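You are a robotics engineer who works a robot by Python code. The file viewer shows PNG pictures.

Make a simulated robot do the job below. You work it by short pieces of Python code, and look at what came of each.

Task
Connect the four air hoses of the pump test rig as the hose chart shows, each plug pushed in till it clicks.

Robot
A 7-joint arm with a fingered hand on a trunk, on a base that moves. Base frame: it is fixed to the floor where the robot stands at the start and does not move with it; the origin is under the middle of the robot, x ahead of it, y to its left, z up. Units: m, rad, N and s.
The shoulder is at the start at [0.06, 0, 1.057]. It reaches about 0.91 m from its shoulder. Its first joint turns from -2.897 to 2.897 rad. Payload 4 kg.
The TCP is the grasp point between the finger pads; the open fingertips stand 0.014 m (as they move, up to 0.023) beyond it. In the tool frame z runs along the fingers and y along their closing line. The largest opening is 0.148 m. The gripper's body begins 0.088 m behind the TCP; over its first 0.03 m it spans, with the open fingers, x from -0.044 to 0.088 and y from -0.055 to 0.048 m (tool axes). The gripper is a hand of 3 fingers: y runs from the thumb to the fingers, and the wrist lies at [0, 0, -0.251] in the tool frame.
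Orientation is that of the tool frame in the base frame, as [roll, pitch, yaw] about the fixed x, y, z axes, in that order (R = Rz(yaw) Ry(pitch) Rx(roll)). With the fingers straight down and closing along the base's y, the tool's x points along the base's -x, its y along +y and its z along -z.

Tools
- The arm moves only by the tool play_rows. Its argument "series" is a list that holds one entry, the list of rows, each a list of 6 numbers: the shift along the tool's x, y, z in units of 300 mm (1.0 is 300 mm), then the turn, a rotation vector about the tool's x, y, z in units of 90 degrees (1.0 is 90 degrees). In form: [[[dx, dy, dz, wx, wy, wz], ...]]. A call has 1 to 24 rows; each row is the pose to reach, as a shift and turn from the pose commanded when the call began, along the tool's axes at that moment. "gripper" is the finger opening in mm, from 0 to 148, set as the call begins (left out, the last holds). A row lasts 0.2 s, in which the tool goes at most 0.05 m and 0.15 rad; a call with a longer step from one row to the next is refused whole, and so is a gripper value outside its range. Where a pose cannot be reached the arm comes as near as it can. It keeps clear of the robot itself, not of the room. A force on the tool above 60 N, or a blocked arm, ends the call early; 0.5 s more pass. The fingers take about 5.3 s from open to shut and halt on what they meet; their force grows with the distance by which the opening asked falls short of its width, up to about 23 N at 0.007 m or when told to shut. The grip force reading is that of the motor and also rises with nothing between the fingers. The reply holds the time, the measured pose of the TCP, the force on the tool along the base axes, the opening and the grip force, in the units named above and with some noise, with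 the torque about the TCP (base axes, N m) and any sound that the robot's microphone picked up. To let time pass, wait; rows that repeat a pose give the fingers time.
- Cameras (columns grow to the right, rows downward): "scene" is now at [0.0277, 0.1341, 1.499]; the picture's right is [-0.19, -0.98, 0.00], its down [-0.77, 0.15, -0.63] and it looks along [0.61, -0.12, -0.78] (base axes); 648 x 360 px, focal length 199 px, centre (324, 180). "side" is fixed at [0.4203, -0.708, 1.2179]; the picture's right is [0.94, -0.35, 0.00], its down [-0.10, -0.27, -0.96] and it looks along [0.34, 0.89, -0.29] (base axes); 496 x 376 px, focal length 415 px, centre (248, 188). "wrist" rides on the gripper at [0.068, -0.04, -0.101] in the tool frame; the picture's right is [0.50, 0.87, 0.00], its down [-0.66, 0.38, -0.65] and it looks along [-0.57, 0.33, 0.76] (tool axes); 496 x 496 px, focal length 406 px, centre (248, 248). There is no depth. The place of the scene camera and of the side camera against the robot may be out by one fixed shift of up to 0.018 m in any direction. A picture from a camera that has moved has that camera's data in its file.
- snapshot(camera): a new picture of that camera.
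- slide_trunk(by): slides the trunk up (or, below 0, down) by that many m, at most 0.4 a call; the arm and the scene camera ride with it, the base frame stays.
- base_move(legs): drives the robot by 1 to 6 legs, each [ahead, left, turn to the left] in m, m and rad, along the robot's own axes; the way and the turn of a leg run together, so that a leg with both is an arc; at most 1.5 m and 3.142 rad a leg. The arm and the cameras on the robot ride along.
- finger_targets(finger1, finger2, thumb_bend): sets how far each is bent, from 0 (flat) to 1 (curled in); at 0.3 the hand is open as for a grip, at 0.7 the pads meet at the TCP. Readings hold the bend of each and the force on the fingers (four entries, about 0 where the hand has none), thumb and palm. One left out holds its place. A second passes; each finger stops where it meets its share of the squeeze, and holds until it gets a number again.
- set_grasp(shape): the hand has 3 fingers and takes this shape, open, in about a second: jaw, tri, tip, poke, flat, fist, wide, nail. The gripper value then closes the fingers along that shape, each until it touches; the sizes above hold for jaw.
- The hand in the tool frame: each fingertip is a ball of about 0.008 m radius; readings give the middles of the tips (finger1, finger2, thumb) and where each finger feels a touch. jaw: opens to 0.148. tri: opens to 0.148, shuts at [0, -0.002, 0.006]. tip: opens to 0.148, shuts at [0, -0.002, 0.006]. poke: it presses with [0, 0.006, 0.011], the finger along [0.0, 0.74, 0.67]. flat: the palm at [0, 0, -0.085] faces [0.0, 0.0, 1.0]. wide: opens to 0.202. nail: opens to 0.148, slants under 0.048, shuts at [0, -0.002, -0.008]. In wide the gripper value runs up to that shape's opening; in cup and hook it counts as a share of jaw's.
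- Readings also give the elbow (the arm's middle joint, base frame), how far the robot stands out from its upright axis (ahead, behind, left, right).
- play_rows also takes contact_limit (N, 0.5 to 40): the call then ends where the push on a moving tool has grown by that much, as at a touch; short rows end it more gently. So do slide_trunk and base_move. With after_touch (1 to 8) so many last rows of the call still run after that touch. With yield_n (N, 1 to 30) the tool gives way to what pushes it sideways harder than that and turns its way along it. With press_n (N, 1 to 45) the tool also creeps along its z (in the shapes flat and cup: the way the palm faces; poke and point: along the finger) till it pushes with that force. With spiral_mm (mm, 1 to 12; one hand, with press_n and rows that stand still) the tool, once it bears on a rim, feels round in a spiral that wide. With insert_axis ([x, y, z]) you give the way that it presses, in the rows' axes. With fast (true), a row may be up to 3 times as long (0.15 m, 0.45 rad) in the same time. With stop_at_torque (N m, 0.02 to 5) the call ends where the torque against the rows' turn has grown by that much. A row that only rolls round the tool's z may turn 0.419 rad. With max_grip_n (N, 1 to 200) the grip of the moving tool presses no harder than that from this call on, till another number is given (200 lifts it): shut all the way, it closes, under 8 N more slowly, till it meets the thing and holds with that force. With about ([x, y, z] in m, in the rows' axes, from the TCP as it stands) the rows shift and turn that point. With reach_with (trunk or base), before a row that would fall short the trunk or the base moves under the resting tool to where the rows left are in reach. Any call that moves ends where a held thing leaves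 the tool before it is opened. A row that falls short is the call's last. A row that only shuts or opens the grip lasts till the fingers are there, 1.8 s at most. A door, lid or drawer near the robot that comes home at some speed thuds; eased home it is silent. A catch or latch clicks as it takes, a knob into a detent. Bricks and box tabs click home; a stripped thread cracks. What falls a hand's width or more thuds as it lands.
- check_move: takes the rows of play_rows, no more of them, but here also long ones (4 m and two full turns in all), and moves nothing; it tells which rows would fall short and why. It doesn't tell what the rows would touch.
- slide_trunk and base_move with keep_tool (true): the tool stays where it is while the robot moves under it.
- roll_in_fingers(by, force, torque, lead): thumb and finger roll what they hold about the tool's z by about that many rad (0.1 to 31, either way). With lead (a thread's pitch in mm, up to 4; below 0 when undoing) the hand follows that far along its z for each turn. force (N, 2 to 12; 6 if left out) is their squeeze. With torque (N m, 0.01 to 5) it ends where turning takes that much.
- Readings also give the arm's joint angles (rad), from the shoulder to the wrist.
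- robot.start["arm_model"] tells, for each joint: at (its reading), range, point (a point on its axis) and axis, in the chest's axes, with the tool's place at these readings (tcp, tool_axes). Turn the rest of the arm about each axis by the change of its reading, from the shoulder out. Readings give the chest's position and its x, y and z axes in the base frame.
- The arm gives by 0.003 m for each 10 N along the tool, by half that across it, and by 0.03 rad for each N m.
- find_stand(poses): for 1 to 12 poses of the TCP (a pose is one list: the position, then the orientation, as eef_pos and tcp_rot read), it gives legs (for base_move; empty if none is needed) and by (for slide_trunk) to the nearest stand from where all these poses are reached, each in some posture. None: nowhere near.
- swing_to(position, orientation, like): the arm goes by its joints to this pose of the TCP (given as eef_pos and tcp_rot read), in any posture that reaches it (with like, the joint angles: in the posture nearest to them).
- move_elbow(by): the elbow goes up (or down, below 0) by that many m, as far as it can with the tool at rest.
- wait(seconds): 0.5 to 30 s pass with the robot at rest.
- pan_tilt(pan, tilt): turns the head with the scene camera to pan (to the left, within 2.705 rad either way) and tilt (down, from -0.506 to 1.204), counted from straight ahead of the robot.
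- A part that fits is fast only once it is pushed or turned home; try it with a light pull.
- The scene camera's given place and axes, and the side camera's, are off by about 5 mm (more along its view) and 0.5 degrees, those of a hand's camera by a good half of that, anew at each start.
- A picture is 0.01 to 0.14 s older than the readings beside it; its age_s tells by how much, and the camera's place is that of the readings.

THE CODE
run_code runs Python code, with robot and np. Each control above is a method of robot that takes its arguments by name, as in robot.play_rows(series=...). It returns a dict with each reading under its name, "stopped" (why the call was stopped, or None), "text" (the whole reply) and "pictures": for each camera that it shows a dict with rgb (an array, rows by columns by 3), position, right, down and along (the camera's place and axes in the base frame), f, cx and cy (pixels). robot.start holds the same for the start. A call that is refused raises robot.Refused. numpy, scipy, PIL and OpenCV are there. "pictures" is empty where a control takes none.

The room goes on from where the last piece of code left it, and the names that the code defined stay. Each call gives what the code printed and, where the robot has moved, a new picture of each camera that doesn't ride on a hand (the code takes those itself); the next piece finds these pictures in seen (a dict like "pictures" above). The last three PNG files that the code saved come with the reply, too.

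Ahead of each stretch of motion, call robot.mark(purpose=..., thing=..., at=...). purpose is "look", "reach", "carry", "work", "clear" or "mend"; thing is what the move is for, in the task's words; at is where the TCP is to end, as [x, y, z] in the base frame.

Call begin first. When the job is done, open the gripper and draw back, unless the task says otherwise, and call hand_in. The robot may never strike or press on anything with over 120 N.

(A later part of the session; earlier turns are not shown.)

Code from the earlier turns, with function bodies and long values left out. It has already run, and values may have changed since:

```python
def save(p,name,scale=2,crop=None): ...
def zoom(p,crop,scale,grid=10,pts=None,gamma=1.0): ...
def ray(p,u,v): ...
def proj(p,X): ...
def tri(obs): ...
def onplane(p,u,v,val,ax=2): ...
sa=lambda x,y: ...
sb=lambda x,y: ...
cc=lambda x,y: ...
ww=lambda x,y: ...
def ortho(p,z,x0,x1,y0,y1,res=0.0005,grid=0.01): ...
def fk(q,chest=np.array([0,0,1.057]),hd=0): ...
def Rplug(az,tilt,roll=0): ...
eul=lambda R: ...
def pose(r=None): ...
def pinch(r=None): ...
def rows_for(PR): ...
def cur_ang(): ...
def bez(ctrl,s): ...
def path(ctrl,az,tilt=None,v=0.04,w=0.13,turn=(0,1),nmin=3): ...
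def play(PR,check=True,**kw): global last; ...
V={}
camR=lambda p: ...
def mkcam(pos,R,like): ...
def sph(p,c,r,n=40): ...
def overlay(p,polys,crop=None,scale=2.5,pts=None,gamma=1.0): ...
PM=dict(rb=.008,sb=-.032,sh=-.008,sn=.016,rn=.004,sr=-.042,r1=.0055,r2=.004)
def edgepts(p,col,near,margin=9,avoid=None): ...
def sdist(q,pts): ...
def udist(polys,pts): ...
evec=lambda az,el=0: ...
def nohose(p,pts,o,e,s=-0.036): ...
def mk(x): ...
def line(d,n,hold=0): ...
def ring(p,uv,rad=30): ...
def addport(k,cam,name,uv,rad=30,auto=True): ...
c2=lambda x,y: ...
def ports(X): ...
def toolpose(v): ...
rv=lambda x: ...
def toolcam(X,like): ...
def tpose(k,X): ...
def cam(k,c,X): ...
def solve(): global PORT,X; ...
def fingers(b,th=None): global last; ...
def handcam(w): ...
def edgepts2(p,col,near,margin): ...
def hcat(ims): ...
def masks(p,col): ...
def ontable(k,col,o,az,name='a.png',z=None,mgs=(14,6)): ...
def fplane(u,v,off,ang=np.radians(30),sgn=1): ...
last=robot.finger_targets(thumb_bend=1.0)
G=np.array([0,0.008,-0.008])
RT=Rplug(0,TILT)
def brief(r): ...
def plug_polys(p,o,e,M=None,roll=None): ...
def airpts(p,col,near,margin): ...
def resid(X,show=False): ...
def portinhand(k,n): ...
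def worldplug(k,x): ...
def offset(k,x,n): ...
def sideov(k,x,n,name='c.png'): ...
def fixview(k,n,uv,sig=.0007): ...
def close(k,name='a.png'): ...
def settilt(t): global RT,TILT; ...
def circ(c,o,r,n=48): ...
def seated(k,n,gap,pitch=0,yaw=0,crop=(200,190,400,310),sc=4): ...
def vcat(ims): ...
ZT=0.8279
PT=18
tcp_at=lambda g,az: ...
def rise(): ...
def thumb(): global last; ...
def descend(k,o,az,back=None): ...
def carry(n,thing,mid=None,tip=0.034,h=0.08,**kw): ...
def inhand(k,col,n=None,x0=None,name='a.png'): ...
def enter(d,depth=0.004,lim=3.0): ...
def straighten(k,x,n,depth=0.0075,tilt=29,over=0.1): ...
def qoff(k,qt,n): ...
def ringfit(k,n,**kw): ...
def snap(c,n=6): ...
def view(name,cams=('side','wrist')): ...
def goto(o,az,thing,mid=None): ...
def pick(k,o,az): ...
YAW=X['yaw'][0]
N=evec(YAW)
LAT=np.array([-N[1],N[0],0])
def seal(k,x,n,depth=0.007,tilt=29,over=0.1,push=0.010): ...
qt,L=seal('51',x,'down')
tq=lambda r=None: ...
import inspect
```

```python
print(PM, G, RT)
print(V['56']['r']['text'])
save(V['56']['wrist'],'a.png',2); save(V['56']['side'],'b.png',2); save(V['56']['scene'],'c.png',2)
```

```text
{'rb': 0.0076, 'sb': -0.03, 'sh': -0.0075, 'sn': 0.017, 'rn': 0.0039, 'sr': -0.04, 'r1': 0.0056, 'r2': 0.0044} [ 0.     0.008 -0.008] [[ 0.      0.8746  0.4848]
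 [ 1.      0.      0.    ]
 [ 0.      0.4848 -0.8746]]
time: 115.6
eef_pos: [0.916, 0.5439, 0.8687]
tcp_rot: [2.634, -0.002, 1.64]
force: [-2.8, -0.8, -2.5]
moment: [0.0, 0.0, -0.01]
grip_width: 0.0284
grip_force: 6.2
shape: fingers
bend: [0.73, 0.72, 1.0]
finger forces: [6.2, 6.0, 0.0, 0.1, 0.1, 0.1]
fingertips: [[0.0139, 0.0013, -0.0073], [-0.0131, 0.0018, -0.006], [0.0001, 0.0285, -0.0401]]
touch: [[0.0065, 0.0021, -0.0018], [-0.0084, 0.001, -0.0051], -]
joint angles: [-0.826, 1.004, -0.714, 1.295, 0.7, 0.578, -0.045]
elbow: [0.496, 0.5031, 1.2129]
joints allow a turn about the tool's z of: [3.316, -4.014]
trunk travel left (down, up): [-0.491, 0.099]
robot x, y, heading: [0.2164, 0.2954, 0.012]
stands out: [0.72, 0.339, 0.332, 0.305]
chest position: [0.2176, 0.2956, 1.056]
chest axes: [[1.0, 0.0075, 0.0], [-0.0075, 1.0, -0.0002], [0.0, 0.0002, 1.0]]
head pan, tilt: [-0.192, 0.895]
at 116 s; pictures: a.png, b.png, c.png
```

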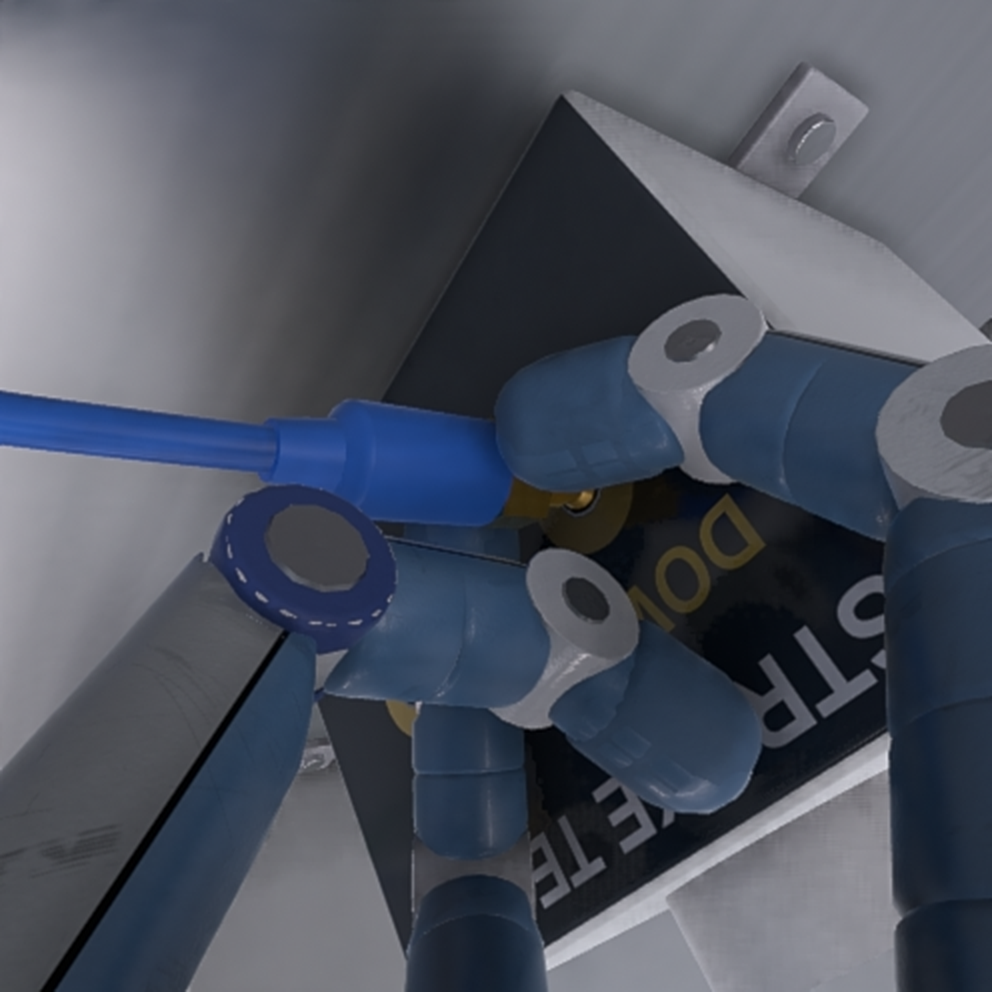

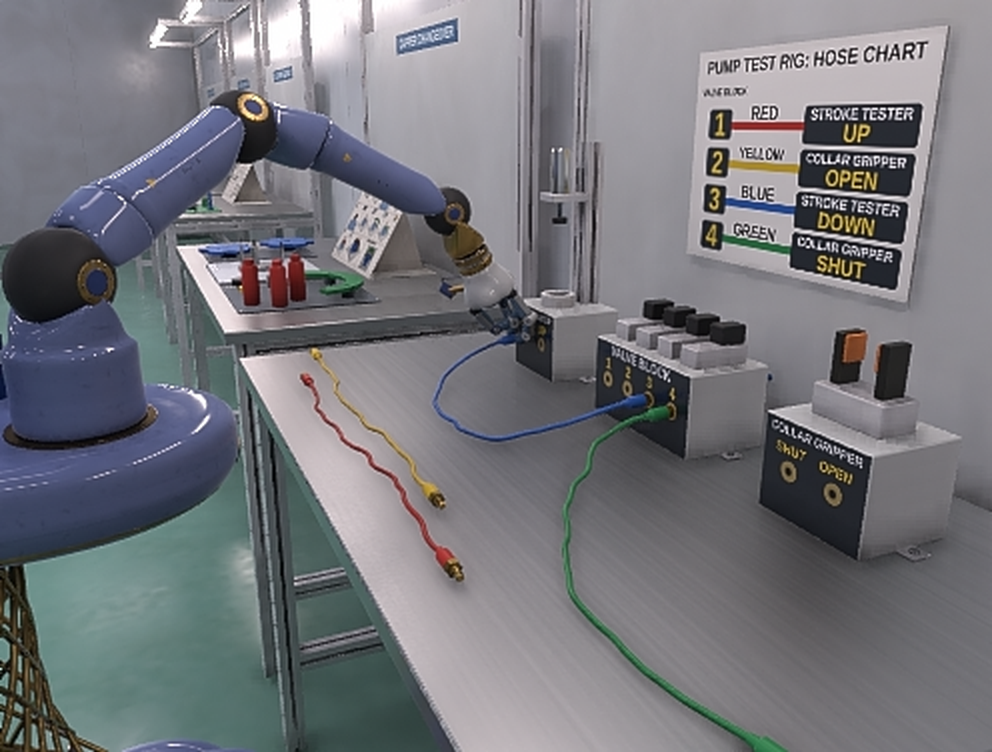

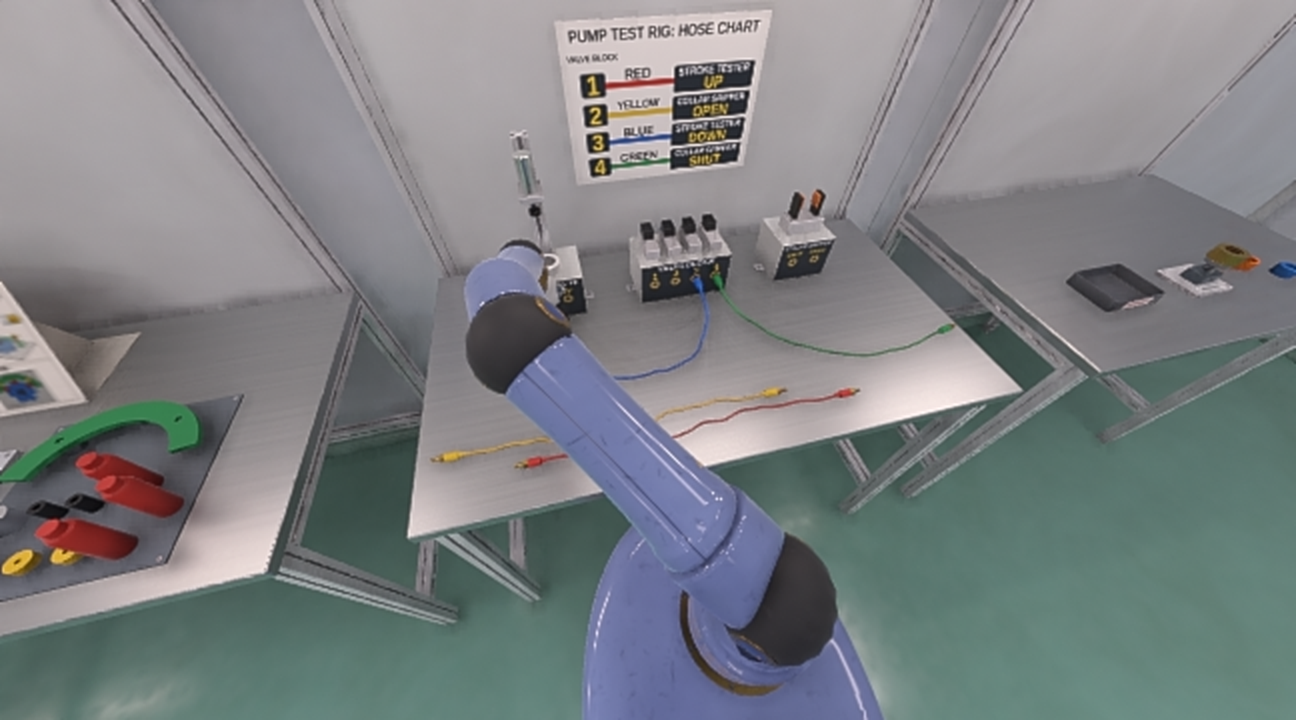

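```python
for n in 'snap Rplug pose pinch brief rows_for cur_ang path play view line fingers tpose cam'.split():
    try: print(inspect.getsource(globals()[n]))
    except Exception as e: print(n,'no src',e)
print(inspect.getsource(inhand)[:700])
ringfit('56','down'); zoom(V['56']['wrist'],(120,160,360,300),5.5,gamma=.55).save('a.png'); sideov('56',None,'down')
```

```text
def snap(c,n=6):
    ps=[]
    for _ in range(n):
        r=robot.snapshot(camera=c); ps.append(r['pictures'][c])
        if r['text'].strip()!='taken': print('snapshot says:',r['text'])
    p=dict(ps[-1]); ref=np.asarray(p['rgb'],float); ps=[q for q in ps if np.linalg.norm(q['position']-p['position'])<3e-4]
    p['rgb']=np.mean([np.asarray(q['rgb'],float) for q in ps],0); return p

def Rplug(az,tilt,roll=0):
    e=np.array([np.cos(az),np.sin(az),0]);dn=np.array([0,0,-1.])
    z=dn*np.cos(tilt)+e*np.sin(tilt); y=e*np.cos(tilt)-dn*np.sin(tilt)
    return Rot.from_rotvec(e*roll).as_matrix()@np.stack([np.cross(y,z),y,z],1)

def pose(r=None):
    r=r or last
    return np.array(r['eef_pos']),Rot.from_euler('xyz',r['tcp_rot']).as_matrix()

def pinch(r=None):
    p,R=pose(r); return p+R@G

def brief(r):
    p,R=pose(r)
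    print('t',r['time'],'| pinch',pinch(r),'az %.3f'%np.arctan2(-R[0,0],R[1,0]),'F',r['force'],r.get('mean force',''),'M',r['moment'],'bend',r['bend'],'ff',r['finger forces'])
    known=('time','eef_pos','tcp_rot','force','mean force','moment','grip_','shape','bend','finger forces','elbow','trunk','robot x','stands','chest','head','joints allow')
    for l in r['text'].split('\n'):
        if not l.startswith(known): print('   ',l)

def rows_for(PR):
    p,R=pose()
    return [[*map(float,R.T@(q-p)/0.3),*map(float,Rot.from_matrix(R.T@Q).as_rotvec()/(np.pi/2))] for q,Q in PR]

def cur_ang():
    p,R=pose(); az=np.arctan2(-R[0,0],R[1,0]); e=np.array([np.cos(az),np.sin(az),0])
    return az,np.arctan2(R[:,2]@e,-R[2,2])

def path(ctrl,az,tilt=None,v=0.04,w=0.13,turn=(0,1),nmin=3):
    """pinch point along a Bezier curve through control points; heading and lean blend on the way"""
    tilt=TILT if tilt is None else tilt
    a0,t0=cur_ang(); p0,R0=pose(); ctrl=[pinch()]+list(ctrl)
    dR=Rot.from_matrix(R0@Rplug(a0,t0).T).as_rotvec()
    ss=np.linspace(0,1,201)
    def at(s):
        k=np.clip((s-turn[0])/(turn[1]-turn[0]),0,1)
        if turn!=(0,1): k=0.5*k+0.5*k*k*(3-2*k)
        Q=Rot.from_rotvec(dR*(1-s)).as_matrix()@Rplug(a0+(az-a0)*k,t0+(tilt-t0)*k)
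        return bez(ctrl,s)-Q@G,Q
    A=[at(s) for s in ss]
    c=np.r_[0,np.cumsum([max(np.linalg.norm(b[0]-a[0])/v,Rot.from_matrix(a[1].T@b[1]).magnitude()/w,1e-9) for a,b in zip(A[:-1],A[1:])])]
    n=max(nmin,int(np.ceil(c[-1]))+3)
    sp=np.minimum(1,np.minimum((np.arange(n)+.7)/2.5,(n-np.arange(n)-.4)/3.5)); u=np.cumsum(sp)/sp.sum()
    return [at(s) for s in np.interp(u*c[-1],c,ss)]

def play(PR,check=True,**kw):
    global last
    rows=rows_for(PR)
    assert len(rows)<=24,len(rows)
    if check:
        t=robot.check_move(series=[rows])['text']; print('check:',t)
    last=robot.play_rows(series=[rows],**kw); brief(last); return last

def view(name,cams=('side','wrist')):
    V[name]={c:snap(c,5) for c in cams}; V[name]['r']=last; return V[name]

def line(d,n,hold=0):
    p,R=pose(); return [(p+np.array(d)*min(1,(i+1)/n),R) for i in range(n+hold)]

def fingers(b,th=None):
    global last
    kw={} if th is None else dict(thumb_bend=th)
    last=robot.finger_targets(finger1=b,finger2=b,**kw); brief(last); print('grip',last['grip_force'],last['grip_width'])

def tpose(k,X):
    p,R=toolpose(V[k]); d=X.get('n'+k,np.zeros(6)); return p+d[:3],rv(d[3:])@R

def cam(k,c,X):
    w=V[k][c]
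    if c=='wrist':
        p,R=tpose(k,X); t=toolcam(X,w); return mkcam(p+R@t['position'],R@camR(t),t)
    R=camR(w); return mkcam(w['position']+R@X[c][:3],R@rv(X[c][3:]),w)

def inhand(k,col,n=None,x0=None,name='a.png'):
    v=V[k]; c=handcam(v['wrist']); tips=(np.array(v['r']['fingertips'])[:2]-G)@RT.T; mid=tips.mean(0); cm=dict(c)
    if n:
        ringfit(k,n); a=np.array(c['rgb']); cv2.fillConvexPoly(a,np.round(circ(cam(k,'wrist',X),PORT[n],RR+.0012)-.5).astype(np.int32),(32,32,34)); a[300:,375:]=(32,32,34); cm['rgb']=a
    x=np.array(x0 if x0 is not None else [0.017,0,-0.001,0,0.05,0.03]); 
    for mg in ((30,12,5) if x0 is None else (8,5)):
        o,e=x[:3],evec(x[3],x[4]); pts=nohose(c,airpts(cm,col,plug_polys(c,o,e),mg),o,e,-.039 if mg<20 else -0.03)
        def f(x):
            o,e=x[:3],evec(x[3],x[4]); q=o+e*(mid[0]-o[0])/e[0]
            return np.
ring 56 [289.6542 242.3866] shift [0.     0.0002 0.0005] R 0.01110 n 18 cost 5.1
at 116 s; pictures: a.png, c.png
```

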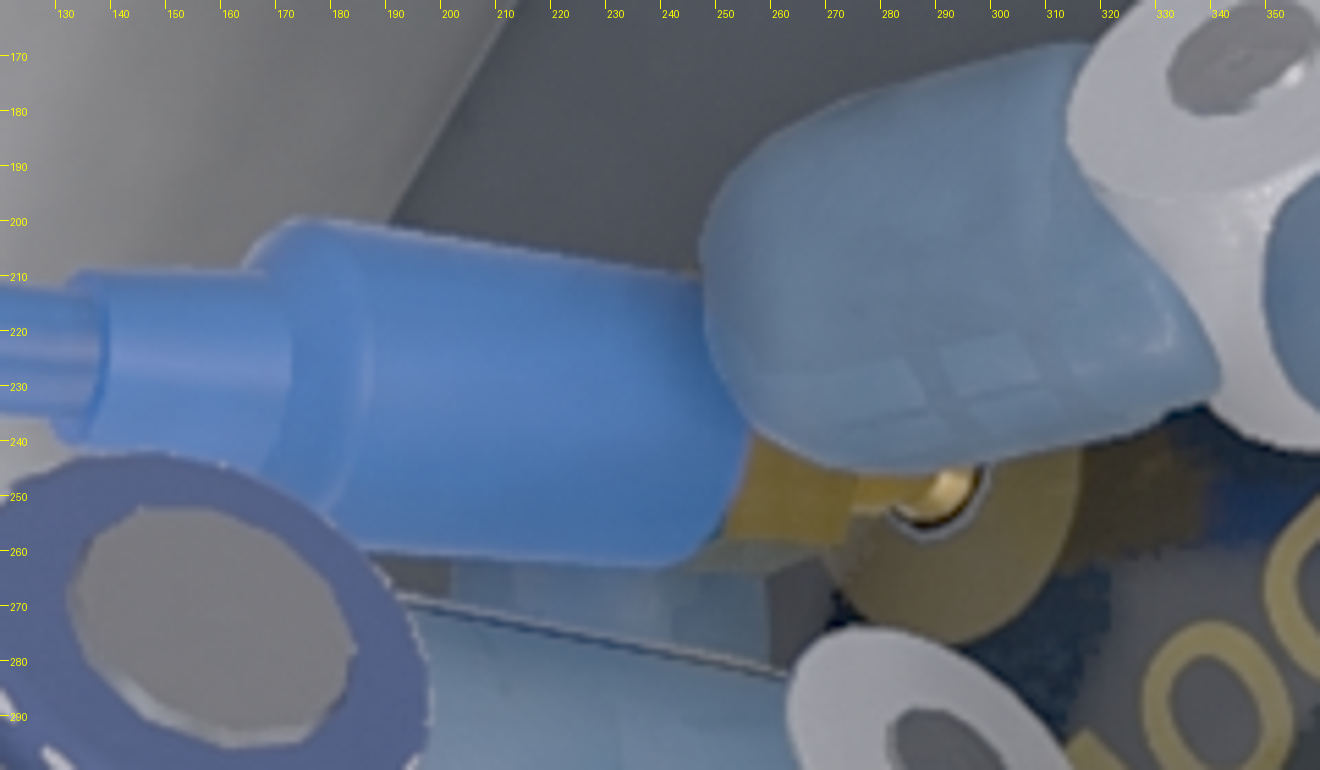

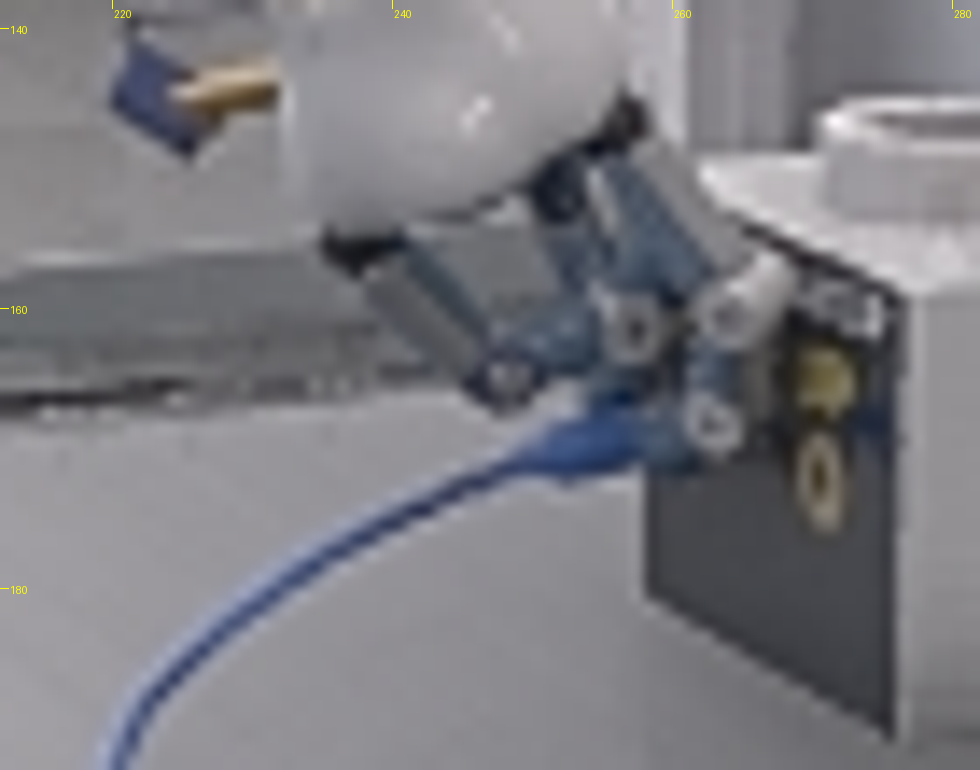

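```python
np.set_printoptions(precision=4,suppress=True,linewidth=200)
for k,v in V.items():
    r=v['r']
    if 'fingertips' not in r: continue
    p,R=pose(r); t=np.array(r['fingertips'])[:2]; m=p+R@t.mean(0)
    tl=np.degrees(np.arccos(-R[2,2]))
    tc=[(np.round((np.array(a)-b)*1000,1).tolist() if isinstance(a,(list,np.ndarray)) and len(a)==3 else None) for a,b in zip(r['touch'][:2],t)] if 'touch' in r else None
    print(k,r['time'],r['shape'][:4],r['bend'],r['finger forces'][:2],'tl%.0f'%tl,'tip',np.round([(t[0,0]-t[1,0])*500,t[:,1].mean()*1000,t[:,2].mean()*1000],1),'w',m,'F',r['force'],tc)
```

```text
ing [0.59, 0.59, 1.0] [0.0, 0.1] tl0 tip [25.  14.2  5.8] w [0.6007 0.4969 1.1156] F [0.8, 0.0, 0.2] None
2 6.9 fing [0.59, 0.59, 1.0] [0.1, 0.0] tl25 tip [25.  14.2  5.8] w [0.7995 0.3514 0.8896] F [0.0, -0.1, 0.4] None
3 8.4 fing [0.59, 0.59, 0.99] [0.0, 0.0] tl25 tip [25.  14.2  5.8] w [0.7978 0.3525 0.835 ] F [-0.6, -0.2, 0.1] None
4 9.8 fing [0.59, 0.59, 0.99] [0.4, 0.5] tl25 tip [25.  14.2  5.8] w [0.7971 0.3535 0.8302] F [0.2, -0.2, 1.3] [[1.9, -4.7, 10.2], [-1.2, -4.3, 8.3]]
5 11.8 fing [0.66, 0.66, 1.0] [8.2, 7.9] tl25 tip [13.2  5.8  7. ] w [0.7975 0.3455 0.8306] F [0.1, 1.4, 3.9] [[-3.9, -0.5, 2.6], [5.1, -1.3, 2.6]]
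6 12.8 fing [0.67, 0.67, 1.0] [0.0, 0.0] tl25 tip [11.8  7.   6.1] w [0.7993 0.3244 0.8731] F [0.4, -0.6, -0.1] None
7 15.9 nail [0.65, 0.65, 0.5] [0.0, 0.1] tl15 tip [22.5 13.  -8.9] w [0.7963 0.3444 0.8691] F [-1.2, 0.4, -0.2] None
8 17.2 fing [0.63, 0.64, 0.93] [0.0, 0.0] tl15 tip [24.  14.2 -8.2] w [0.7961 0.3459 0.8688] F [0.8, 0.7, 0.3] None
9 20.9 fing [0.63, 0.64, 1.0] [0.8, 0.3] tl15 tip [24.  14.2 -8.2] w [0.7967 0.3518 0.8297] F [0.0, 0.6, 0.6] [[-1.0, -7.7, 8.1], None]
10 22.0 fing [0.65, 0.65, 1.0] [2.3, 2.3] tl15 tip [21.6 13.2 -6.4] w [0.7964 0.3514 0.8277] F [0.5, 0.4, 4.5] [[-1.9, -7.7, 8.3], [1.2, -8.0, 6.6]]
11 23.0 fing [0.65, 0.65, 1.0] [0.0, 0.0] tl15 tip [21.3 13.2 -6.4] w [0.7993 0.3525 0.8314] F [-0.2, -0.4, -0.4] None
12 24.3 fing [0.72, 0.72, 1.0] [2.4, 2.2] tl15 tip [ 13.5   7.  -10.1] w [0.7983 0.3457 0.8334] F [0.0, -0.2, 0.0] [[-6.8, -0.8, 5.8], [5.5, 1.0, 4.8]]
13 25.6 fing [0.72, 0.72, 1.0] [4.3, 3.7] tl15 tip [ 13.3   6.5 -10.3] w [0.7983 0.3451 0.8297] F [-0.4, 0.0, 4.2] [[-7.1, -0.1, 4.5], [5.1, 0.3, 2.9]]
14 26.7 fing [0.72, 0.72, 1.0] [3.3, 6.5] tl15 tip [ 13.8   7.  -11. ] w [0.8004 0.3448 0.8282] F [0.7, 0.5, 4.9] [[-5.4, -1.2, 0.9], [4.2, -2.7, 5.1]]
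15 27.8 fing [0.72, 0.72, 1.0] [10.1, 13.6] tl15 tip [13.2  6.1 -7.8] w [0.7993 0.3452 0.8287] F [1.1, 1.7, 12.1] [[-4.3, -3.9, 1.6], [4.5, -2.9, 3.1]]
16 29.3 fing [0.72, 0.71, 1.0] [5.9, 5.8] tl15 tip [13.2  5.3 -7.3] w [0.7996 0.3446 0.8473] F [0.3, 0.6, 0.0] [[-5.5, 0.7, -0.6], [6.3, -0.4, 0.4]]
17 32.7 fing [0.72, 0.71, 1.0] [5.8, 5.9] tl15 tip [13.2  5.3 -7.3] w [0.8287 0.12   0.8883] F [0.4, 0.0, -0.3] [[-6.0, 0.2, -0.3], [5.1, -1.0, 0.4]]
18 34.6 fing [0.72, 0.71, 1.0] [5.8, 5.9] tl15 tip [13.   5.1 -6.8] w [0.9025 0.1238 0.873 ] F [0.6, -0.5, -0.1] [[-6.2, 0.8, -1.4], [5.8, 0.1, 0.7]]
19 35.4 fing [0.72, 0.71, 1.0] [5.8, 5.9] tl15 tip [13.   5.1 -6.8] w [0.9177 0.1295 0.8733] F [0.6, -1.2, -0.7] [[-5.9, 0.3, -1.7], [4.6, -0.9, 1.1]]
20 37.5 fing [0.72, 0.72, 1.0] [6.3, 6.4] tl15 tip [13.4  4.  -7.4] w [0.9261 0.1316 0.8763] F [-1.0, -0.8, 0.0] [[-6.1, 0.1, -0.2], [4.8, 0.2, 0.1]]
21 39.5 fing [0.72, 0.72, 1.0] [6.4, 6.6] tl15 tip [13.   3.6 -7.9] w [0.9304 0.1289 0.876 ] F [-1.9, -0.3, -0.7] [[-6.9, 0.1, 1.1], [4.7, -0.2, 0.0]]
22 40.9 fing [0.72, 0.72, 1.0] [6.3, 6.6] tl31 tip [13.   3.6 -7.9] w [0.9305 0.1294 0.8749] F [-1.6, -1.3, -1.5] [[-6.0, 0.0, 1.3], [5.0, 0.3, 0.0]]
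23 42.6 fing [0.73, 0.73, 1.0] [8.1, 6.9] tl31 tip [12.8  2.  -8. ] w [0.9425 0.1295 0.8743] F [-6.1, 0.7, 1.3] [[-5.0, 0.5, -0.7], [5.2, 1.3, -0.3]]
24 43.4 fing [0.72, 0.72, 1.0] [4.3, 4.7] tl31 tip [13.2  2.9 -7.2] w [0.9414 0.1304 0.8748] F [-0.9, -0.7, 1.2] [[-5.5, -0.7, -0.1], [5.2, 0.4, 0.3]]
25 44.3 fing [0.72, 0.72, 1.0] [4.3, 4.7] tl31 tip [12.8  3.6 -7.5] w [0.9416 0.13   0.8752] F [-1.1, -1.0, 2.0] [[-5.1, -0.3, 1.0], [5.5, 0.1, -0.5]]
26 45.2 fing [0.72, 0.71, 1.0] [3.3, 4.4] tl31 tip [14.   5.1 -6. ] w [0.9392 0.1299 0.8748] F [4.2, -0.7, 0.5] [[-6.1, 0.0, -0.4], [6.2, 0.9, -0.3]]
27 46.9 fing [0.73, 0.73, 1.0] [0.9, 1.1] tl31 tip [11.2  3.7 -8. ] w [0.9103 0.1286 0.8746] F [0.6, 0.1, -0.2] [[-6.9, -0.1, 0.2], [7.7, 0.5, 0.9]]
28 50.5 fing [0.76, 0.75, 1.0] [11.7, 12.5] tl31 tip [  9.   -4.9 -10.9] w [0.9148 0.1269 0.8727] F [-14.9, -1.2, 1.0] [[-6.1, 0.9, 6.3], [4.0, 3.4, 1.0]]
29 52.3 fing [0.77, 0.76, 1.0] [16.0, 15.6] tl31 tip [  9.4  -7.8 -12.2] w [0.9213 0.1289 0.8734] F [-24.0, -0.2, 0.8] [[-6.5, 1.3, 7.1], [1.9, 3.1, 0.8]]
30 53.9 fing [0.74, 0.72, 1.0] [5.4, 4.6] tl31 tip [ 9.4  4.6 -6.4] w [0.9183 0.1286 0.8725] F [6.0, 0.5, 0.2] [[-6.2, 0.7, 5.1], [5.3, 1.1, 0.2]]
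31 55.2 fing [0.64, 0.63, 1.0] [0.1, 0.0] tl31 tip [18.   9.9  5.5] w [0.9264 0.1296 0.8652] F [0.2, -0.2, 0.2] None
32 59.9 nail [0.63, 0.63, 0.52] [0.0, 0.0] tl18 tip [23.7 14.2 -8.4] w [0.6852 0.0787 0.8653] F [0.4, 0.6, -0.3] None
33 64.0 fing [0.63, 0.63, 1.0] [0.0, 1.4] tl18 tip [23.7 14.2 -8.4] w [0.6834 0.0814 0.83  ] F [0.5, -0.6, 0.8] [None, [0.0, -5.8, 7.8]]
34 65.9 fing [0.73, 0.72, 1.0] [5.9, 5.7] tl18 tip [ 13.9   5.9 -10.2] w [0.685  0.0889 0.83  ] F [-0.2, -0.9, 1.5] [[-6.8, -0.4, 5.6], [5.7, 0.4, 2.0]]
35 69.9 fing [0.73, 0.72, 1.0] [5.6, 5.4] tl18 tip [ 13.3   4.2 -10.3] w [0.9005 0.1766 0.8748] F [-0.1, 0.1, -1.0] [[-5.9, -0.2, 3.7], [5.8, 1.5, 2.9]]
36 71.7 fing [0.73, 0.72, 1.0] [5.5, 5.6] tl18 tip [ 13.3   4.2 -10.3] w [0.9242 0.1876 0.8736] F [-0.6, 0.0, 0.1] [[-6.0, 0.0, 4.2], [6.3, 1.7, 2.9]]
37 73.1 fing [0.73, 0.72, 1.0] [6.9, 5.9] tl29 tip [ 13.9   4.3 -10.5] w [0.9236 0.1789 0.8784] F [-0.2, 0.9, -1.4] [[-7.1, -0.7, 4.6], [6.7, -0.6, 4.5]]
38 74.8 fing [0.73, 0.73, 1.0] [6.5, 5.8] tl29 tip [ 13.9   3.2 -10.8] w [0.9341 0.1801 0.8768] F [-4.5, 0.5, -1.3] [[-7.4, 0.1, 5.3], [6.6, 0.3, 4.4]]
39 76.0 fing [0.72, 0.72, 1.0] [2.5, 2.1] tl29 tip [14.4  5.3 -9.8] w [0.9255 0.1786 0.8783] F [1.9, 0.3, -0.7] [[-6.3, -0.2, 4.7], [7.4, -0.9, 4.7]]
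40 79.2 fing [0.74, 0.75, 1.0] [11.1, 10.6] tl29 tip [ 10.7   1.4 -11.2] w [0.9055 0.1786 0.8758] F [1.5, 1.4, 2.9] [[-7.2, 1.1, 6.3], [7.1, 1.0, 6.9]]
41 80.7 fing [0.78, 0.77, 1.0] [0.0, 0.1] tl29 tip [  6.2   0.4 -14.6] w [0.9067 0.1766 0.8839] F [-2.2, -0.4, 0.8] None
42 82.9 fing [0.7, 0.7, 1.0] [1.2, 0.0] tl29 tip [11.5  6.2  0. ] w [0.9081 0.1781 0.8815] F [-0.2, -0.2, -0.2] [[-4.9, 2.6, 9.3], None]
43 85.1 fing [0.67, 0.68, 1.0] [8.5, 6.4] tl29 tip [9.6 4.4 8.1] w [0.9077 0.1788 0.8709] F [-2.4, 0.6, 0.2] [[-4.4, 1.7, 2.1], [5.1, 2.8, 1.9]]
44 86.8 fing [0.7, 0.7, 1.0] [9.1, 6.9] tl28 tip [9.8 0.5 4.6] w [0.9145 0.1767 0.8774] F [-10.2, 0.2, -1.1] [[-1.5, 3.0, 5.7], [3.1, 4.6, 4.6]]
45 88.5 fing [0.7, 0.71, 1.0] [13.5, 10.7] tl28 tip [ 9.5 -3.5  5.1] w [0.9183 0.1773 0.8762] F [-21.9, -0.2, 4.5] [[-1.9, 4.8, 3.2], [1.8, 3.1, 2.9]]
46 89.9 fing [0.67, 0.66, 1.0] [7.1, 6.4] tl29 tip [ 9.3 10.2  7.5] w [0.9175 0.1779 0.8759] F [5.3, 2.1, -0.1] [[-4.1, 0.2, 3.7], [4.5, 2.0, 3.4]]
47 91.7 fing [0.63, 0.63, 1.0] [0.0, 0.1] tl29 tip [17.8 11.4  6. ] w [0.9117 0.1766 0.8798] F [0.0, -0.4, -0.5] None
48 96.6 nail [0.63, 0.63, 0.53] [0.0, 0.1] tl18 tip [24.  14.5 -7.5] w [0.6503 0.6679 0.8656] F [0.1, -0.1, -0.3] None
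49 102.4 fing [0.73, 0.72, 1.0] [6.0, 6.4] tl18 tip [ 13.8   5.4 -10.4] w [0.6534 0.6559 0.8301] F [0.2, 0.0, 0.3] [[-6.8, -0.1, 6.6], [6.1, 1.6, 0.5]]
50 106.6 fing [0.73, 0.72, 1.0] [5.5, 5.3] tl18 tip [ 13.9   4.6 -10.6] w [0.8779 0.5445 0.8769] F [-0.2, -0.4, -0.5] [[-8.0, 1.6, 6.4], [7.3, 0.7, 0.5]]
51 108.1 fing [0.73, 0.72, 1.0] [5.4, 5.4] tl18 tip [ 13.9   4.6 -10.6] w [0.897  0.543  0.8744] F [0.6, 0.2, -1.0] [[-7.7, 1.6, 6.1], [6.4, 0.1, 1.0]]
52 110.4 fing [0.74, 0.72, 1.0] [6.0, 6.3] tl29 tip [ 14.4   3.9 -10.6] w [0.9089 0.5432 0.8757] F [-4.5, -1.4, -0.9] [[-7.2, -0.2, 6.6], [6.3, -1.3, 0.3]]
53 111.5 fing [0.73, 0.72, 1.0] [2.5, 2.1] tl29 tip [ 13.7   4.4 -10.6] w [0.9017 0.5408 0.8762] F [0.9, 0.7, -0.7] [[-6.7, 1.7, 7.1], [6.3, -0.5, 1.3]]
54 114.7 fing [0.73, 0.72, 1.0] [7.7, 7.7] tl29 tip [13.   0.9 -7.2] w [0.9146 0.5446 0.8719] F [-7.2, -0.7, 0.7] [[-7.1, 1.1, 6.4], [5.1, -0.3, 0.5]]
55 115.6 fing [0.73, 0.72, 1.0] [6.2, 6.0] tl29 tip [13.5  1.6 -6.6] w [0.9141 0.5442 0.8753] F [-2.8, -0.8, -2.5] [[-7.4, 0.8, 5.5], [4.7, -0.8, 0.9]]
56 115.6 fing [0.73, 0.72, 1.0] [6.2, 6.0] tl29 tip [13.5  1.6 -6.6] w [0.9141 0.5442 0.8753] F [-2.8, -0.8, -2.5] [[-7.4, 0.8, 5.5], [4.7, -0.8, 0.9]]
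at 116 s; pictures: none, as the robot has not moved
```

```python
def tips(r=None):
    p,R=pose(r); return p+R@np.array((r or last)['fingertips'])[:2].mean(0)
t0=tips(); tg=PORT['down']-N*0.050; tg[2]=0.839; d=tg-t0; p,R=pose()
robot.mark(purpose='mend',thing='blue hose plug',at=[float(a) for a in p+d])
ctrl=[np.zeros(3),-N*0.024+[0,0,-0.001],np.r_[d[:2],-0.008],d]
PR=[(p+bez(ctrl,s),R) for s in (0.05,0.14,0.27,0.43,0.6,0.75,0.87,0.95,1)]
play(PR,contact_limit=6); print(tips())
view('57'); save(V['57']['wrist'],'a.png',2); sideov('57',None,'down')
```

```text
check: every row is in reach
fingertips at the last pose, as now bent (base frame): [[0.881, 0.556, 0.842], [0.884, 0.529, 0.841], [0.889, 0.542, 0.883]]
t 118.4 | pinch [0.8864 0.5426 0.8465] az 0.064 F [-0.4, 0.3, 0.7]  M [-0.01, -0.01, -0.01] bend [0.72, 0.71, 1.0] ff [6.4, 6.1, 0.0, 0.1, 0.0, 0.1]
    fingertips: [[0.0144, 0.0039, -0.0078], [-0.0131, 0.0046, -0.0052], [0.0001, 0.0285, -0.0401]]
    touch: [[0.0069, 0.0041, -0.0002], [-0.0072, 0.0029, -0.0036], -]
    joint angles: [-0.867, 0.972, -0.667, 1.47, 0.754, 0.433, -0.112]
[0.8838 0.5431 0.8433]
at 118 s; pictures: scene, side, a.png, c.png
```

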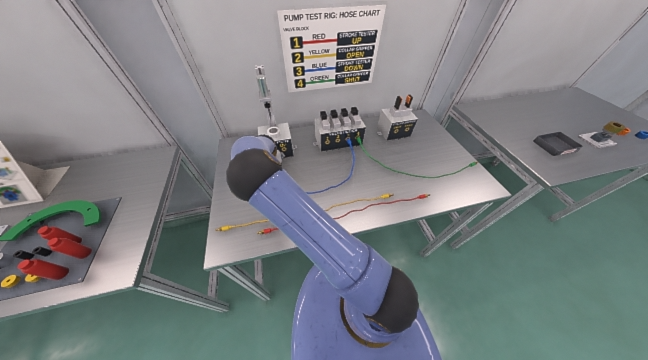

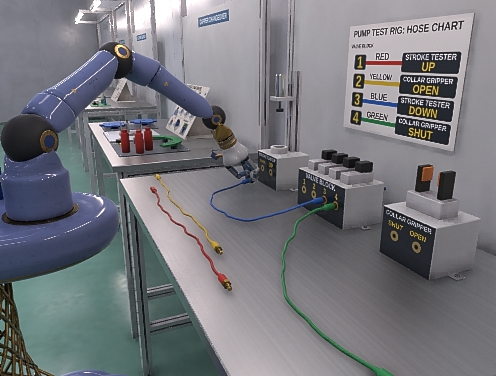

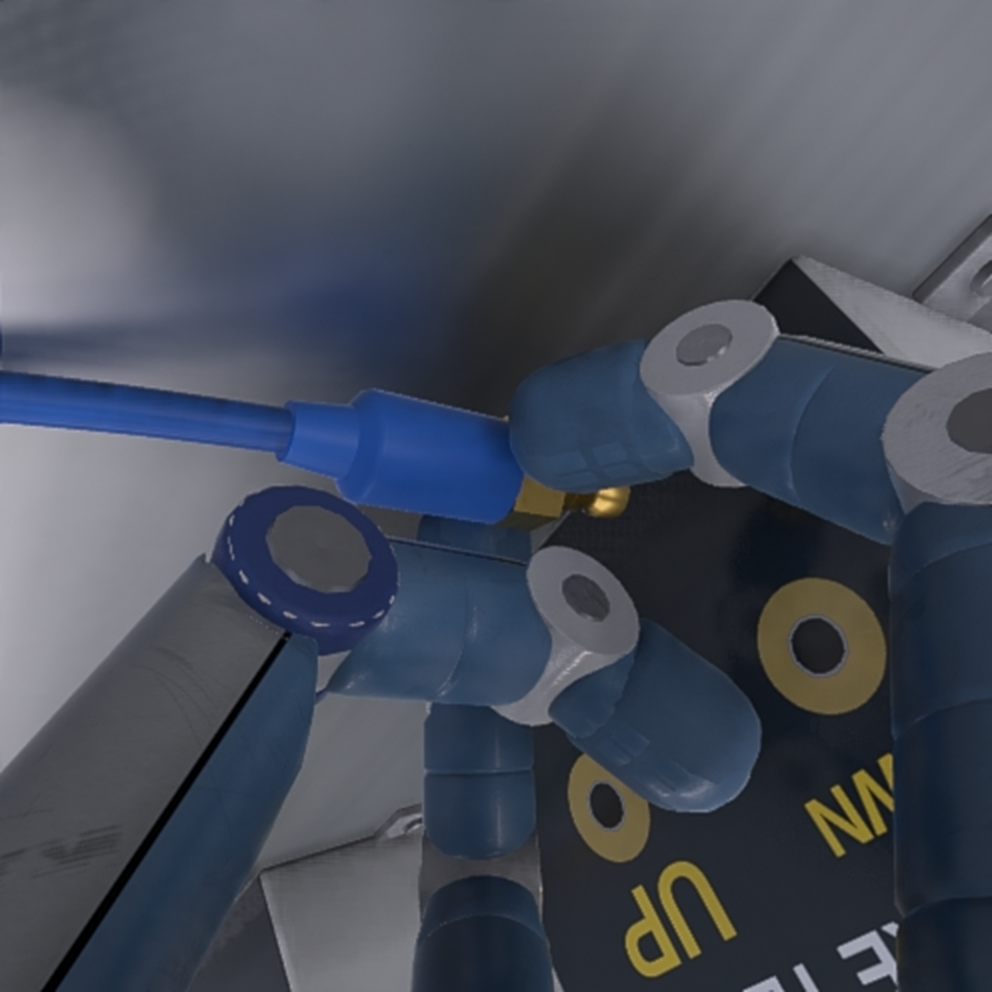

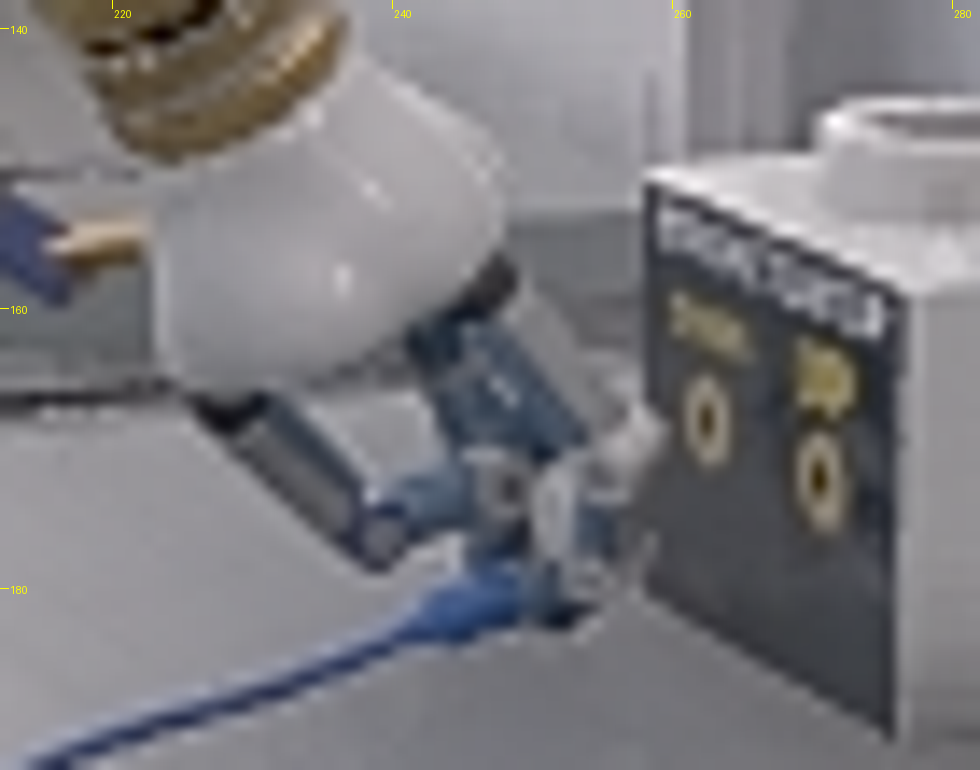

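```python
play(line([0,0,-0.005],2),check=False,contact_limit=3); print(tips())
fingers(0.63); print(tips())
view('58'); save(V['58']['wrist'],'a.png',2)
o=np.r_[tips()[:2]-0.010*N[:2],ZT]
o,az=ontable('58','blue',o,YAW,'b.png',z=ZT,mgs=(20,10,6))
```

```text
t 119.2 | pinch [0.8869 0.5416 0.8419] az 0.064 F [0.5, -0.7, 0.7]  M [-0.01, 0.01, -0.01] bend [0.72, 0.71, 1.0] ff [6.6, 6.2, 0.1, 0.0, 0.0, 0.0]
    fingertips: [[0.0144, 0.0039, -0.0078], [-0.0131, 0.0046, -0.0052], [0.0001, 0.0285, -0.0401]]
    touch: [[0.0069, 0.004, -0.0007], [-0.0073, 0.0025, -0.0038], -]
    joint angles: [-0.864, 0.983, -0.661, 1.463, 0.756, 0.429, -0.11]
[0.8843 0.5421 0.8387]
t 120.4 | pinch [0.8868 0.5414 0.8417] az 0.064 F [0.0, -0.6, -0.2] [0.28, 0.47, 0.57] M [0.03, 0.0, -0.02] bend [0.69, 0.63, 1.0] ff [0.4, 0.0, 0.1, 0.1, 0.0, 0.0]
    fingertips: [[0.0131, 0.0045, 0.0022], [-0.0184, 0.0101, 0.005], [0.0001, 0.0284, -0.0389]]
    touch: [[0.0067, 0.0022, 0.0021], -, -]
    joint angles: [-0.864, 0.983, -0.661, 1.463, 0.757, 0.428, -0.11]
grip 0.3 0.0331
[0.892  0.5391 0.8312]
on table [0.8846 0.5441 0.8279] az 0.355 roll -0.37 cost 56.7 n 181
at 121 s; pictures: scene, side, a.png, b.png
```

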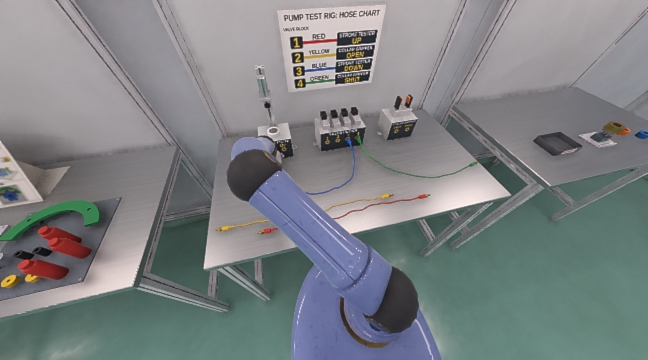

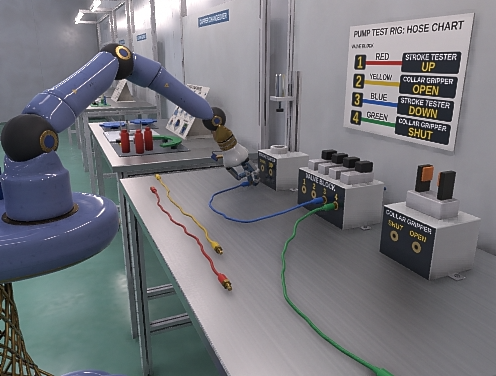

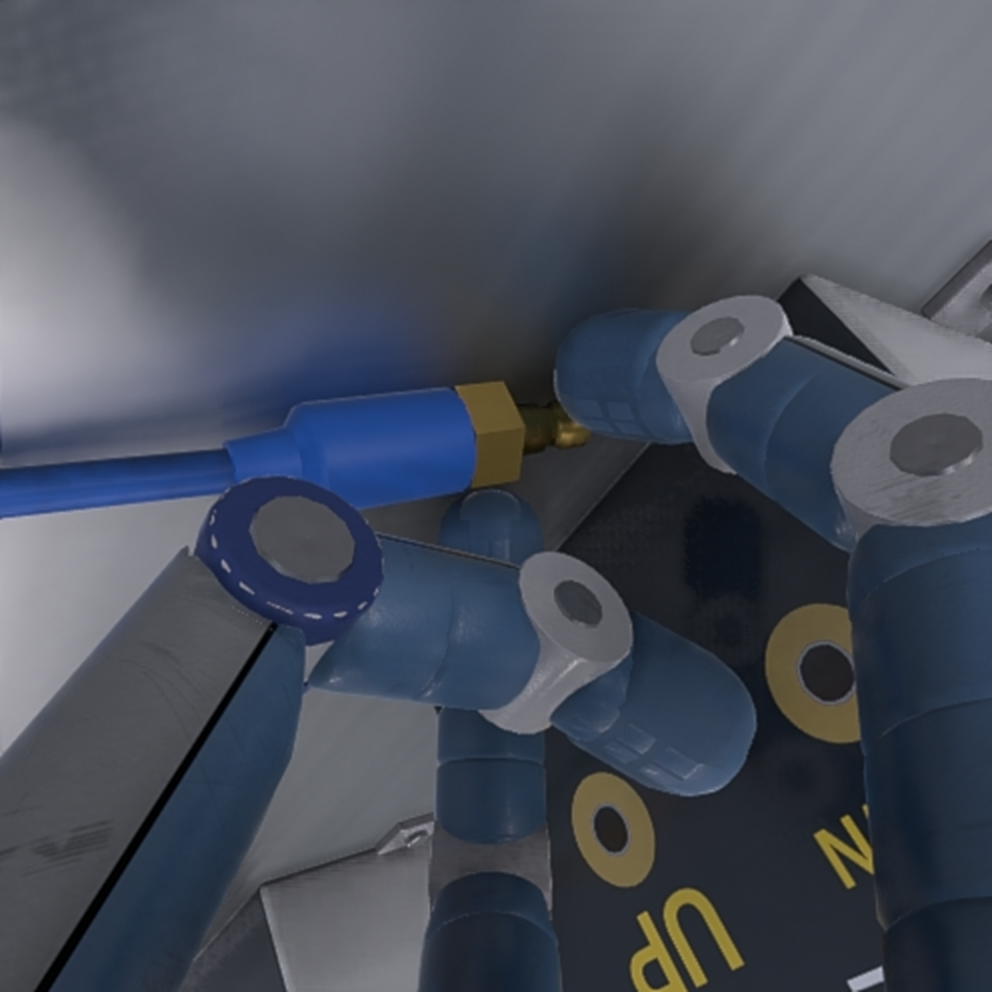

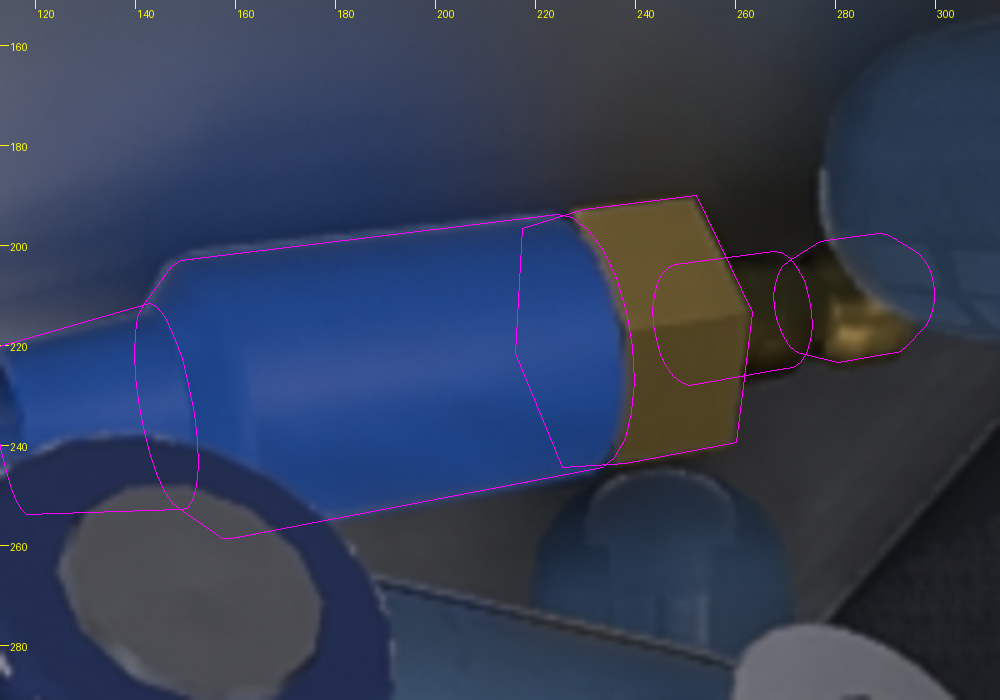

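```python
BACK=0.032; settilt(PT); g=o-BACK*evec(az)
robot.mark(purpose='mend',thing='blue hose plug',at=tcp_at(g,az))
play(path([pinch()+[0,0,0.035],g+[0,0,0.036]],az,v=0.015,w=0.1),gripper=40)
view('59'); save(V['59']['wrist'],'a.png',2)
o,az=ontable('59','blue',o,az,'b.png',z=ZT,mgs=(20,10,6))
```

```text
check: every row is in reach
fingertips at the last pose, as now bent (base frame): [[0.854, 0.553, 0.85], [0.867, 0.519, 0.851], [0.864, 0.537, 0.897]]
t 122.5 | pinch [0.854  0.5332 0.861 ] az 0.360 F [-0.3, -0.2, -0.4]  M [-0.02, -0.04, -0.04] bend [0.64, 0.63, 0.52] ff [0.0, 0.0, 0.0, 0.1, 0.0, 0.0]
    fingertips: [[0.0247, 0.0141, -0.0082], [-0.0243, 0.0142, -0.0082], [0.0, -0.028, -0.0082]]
    joint angles: [-0.731, 0.876, -0.546, 1.442, 0.651, 0.672, -0.396]
on table [0.8829 0.5441 0.8279] az 0.381 roll 0.87 cost 27.8 n 117
at 122 s; pictures: scene, side, a.png, b.png
```

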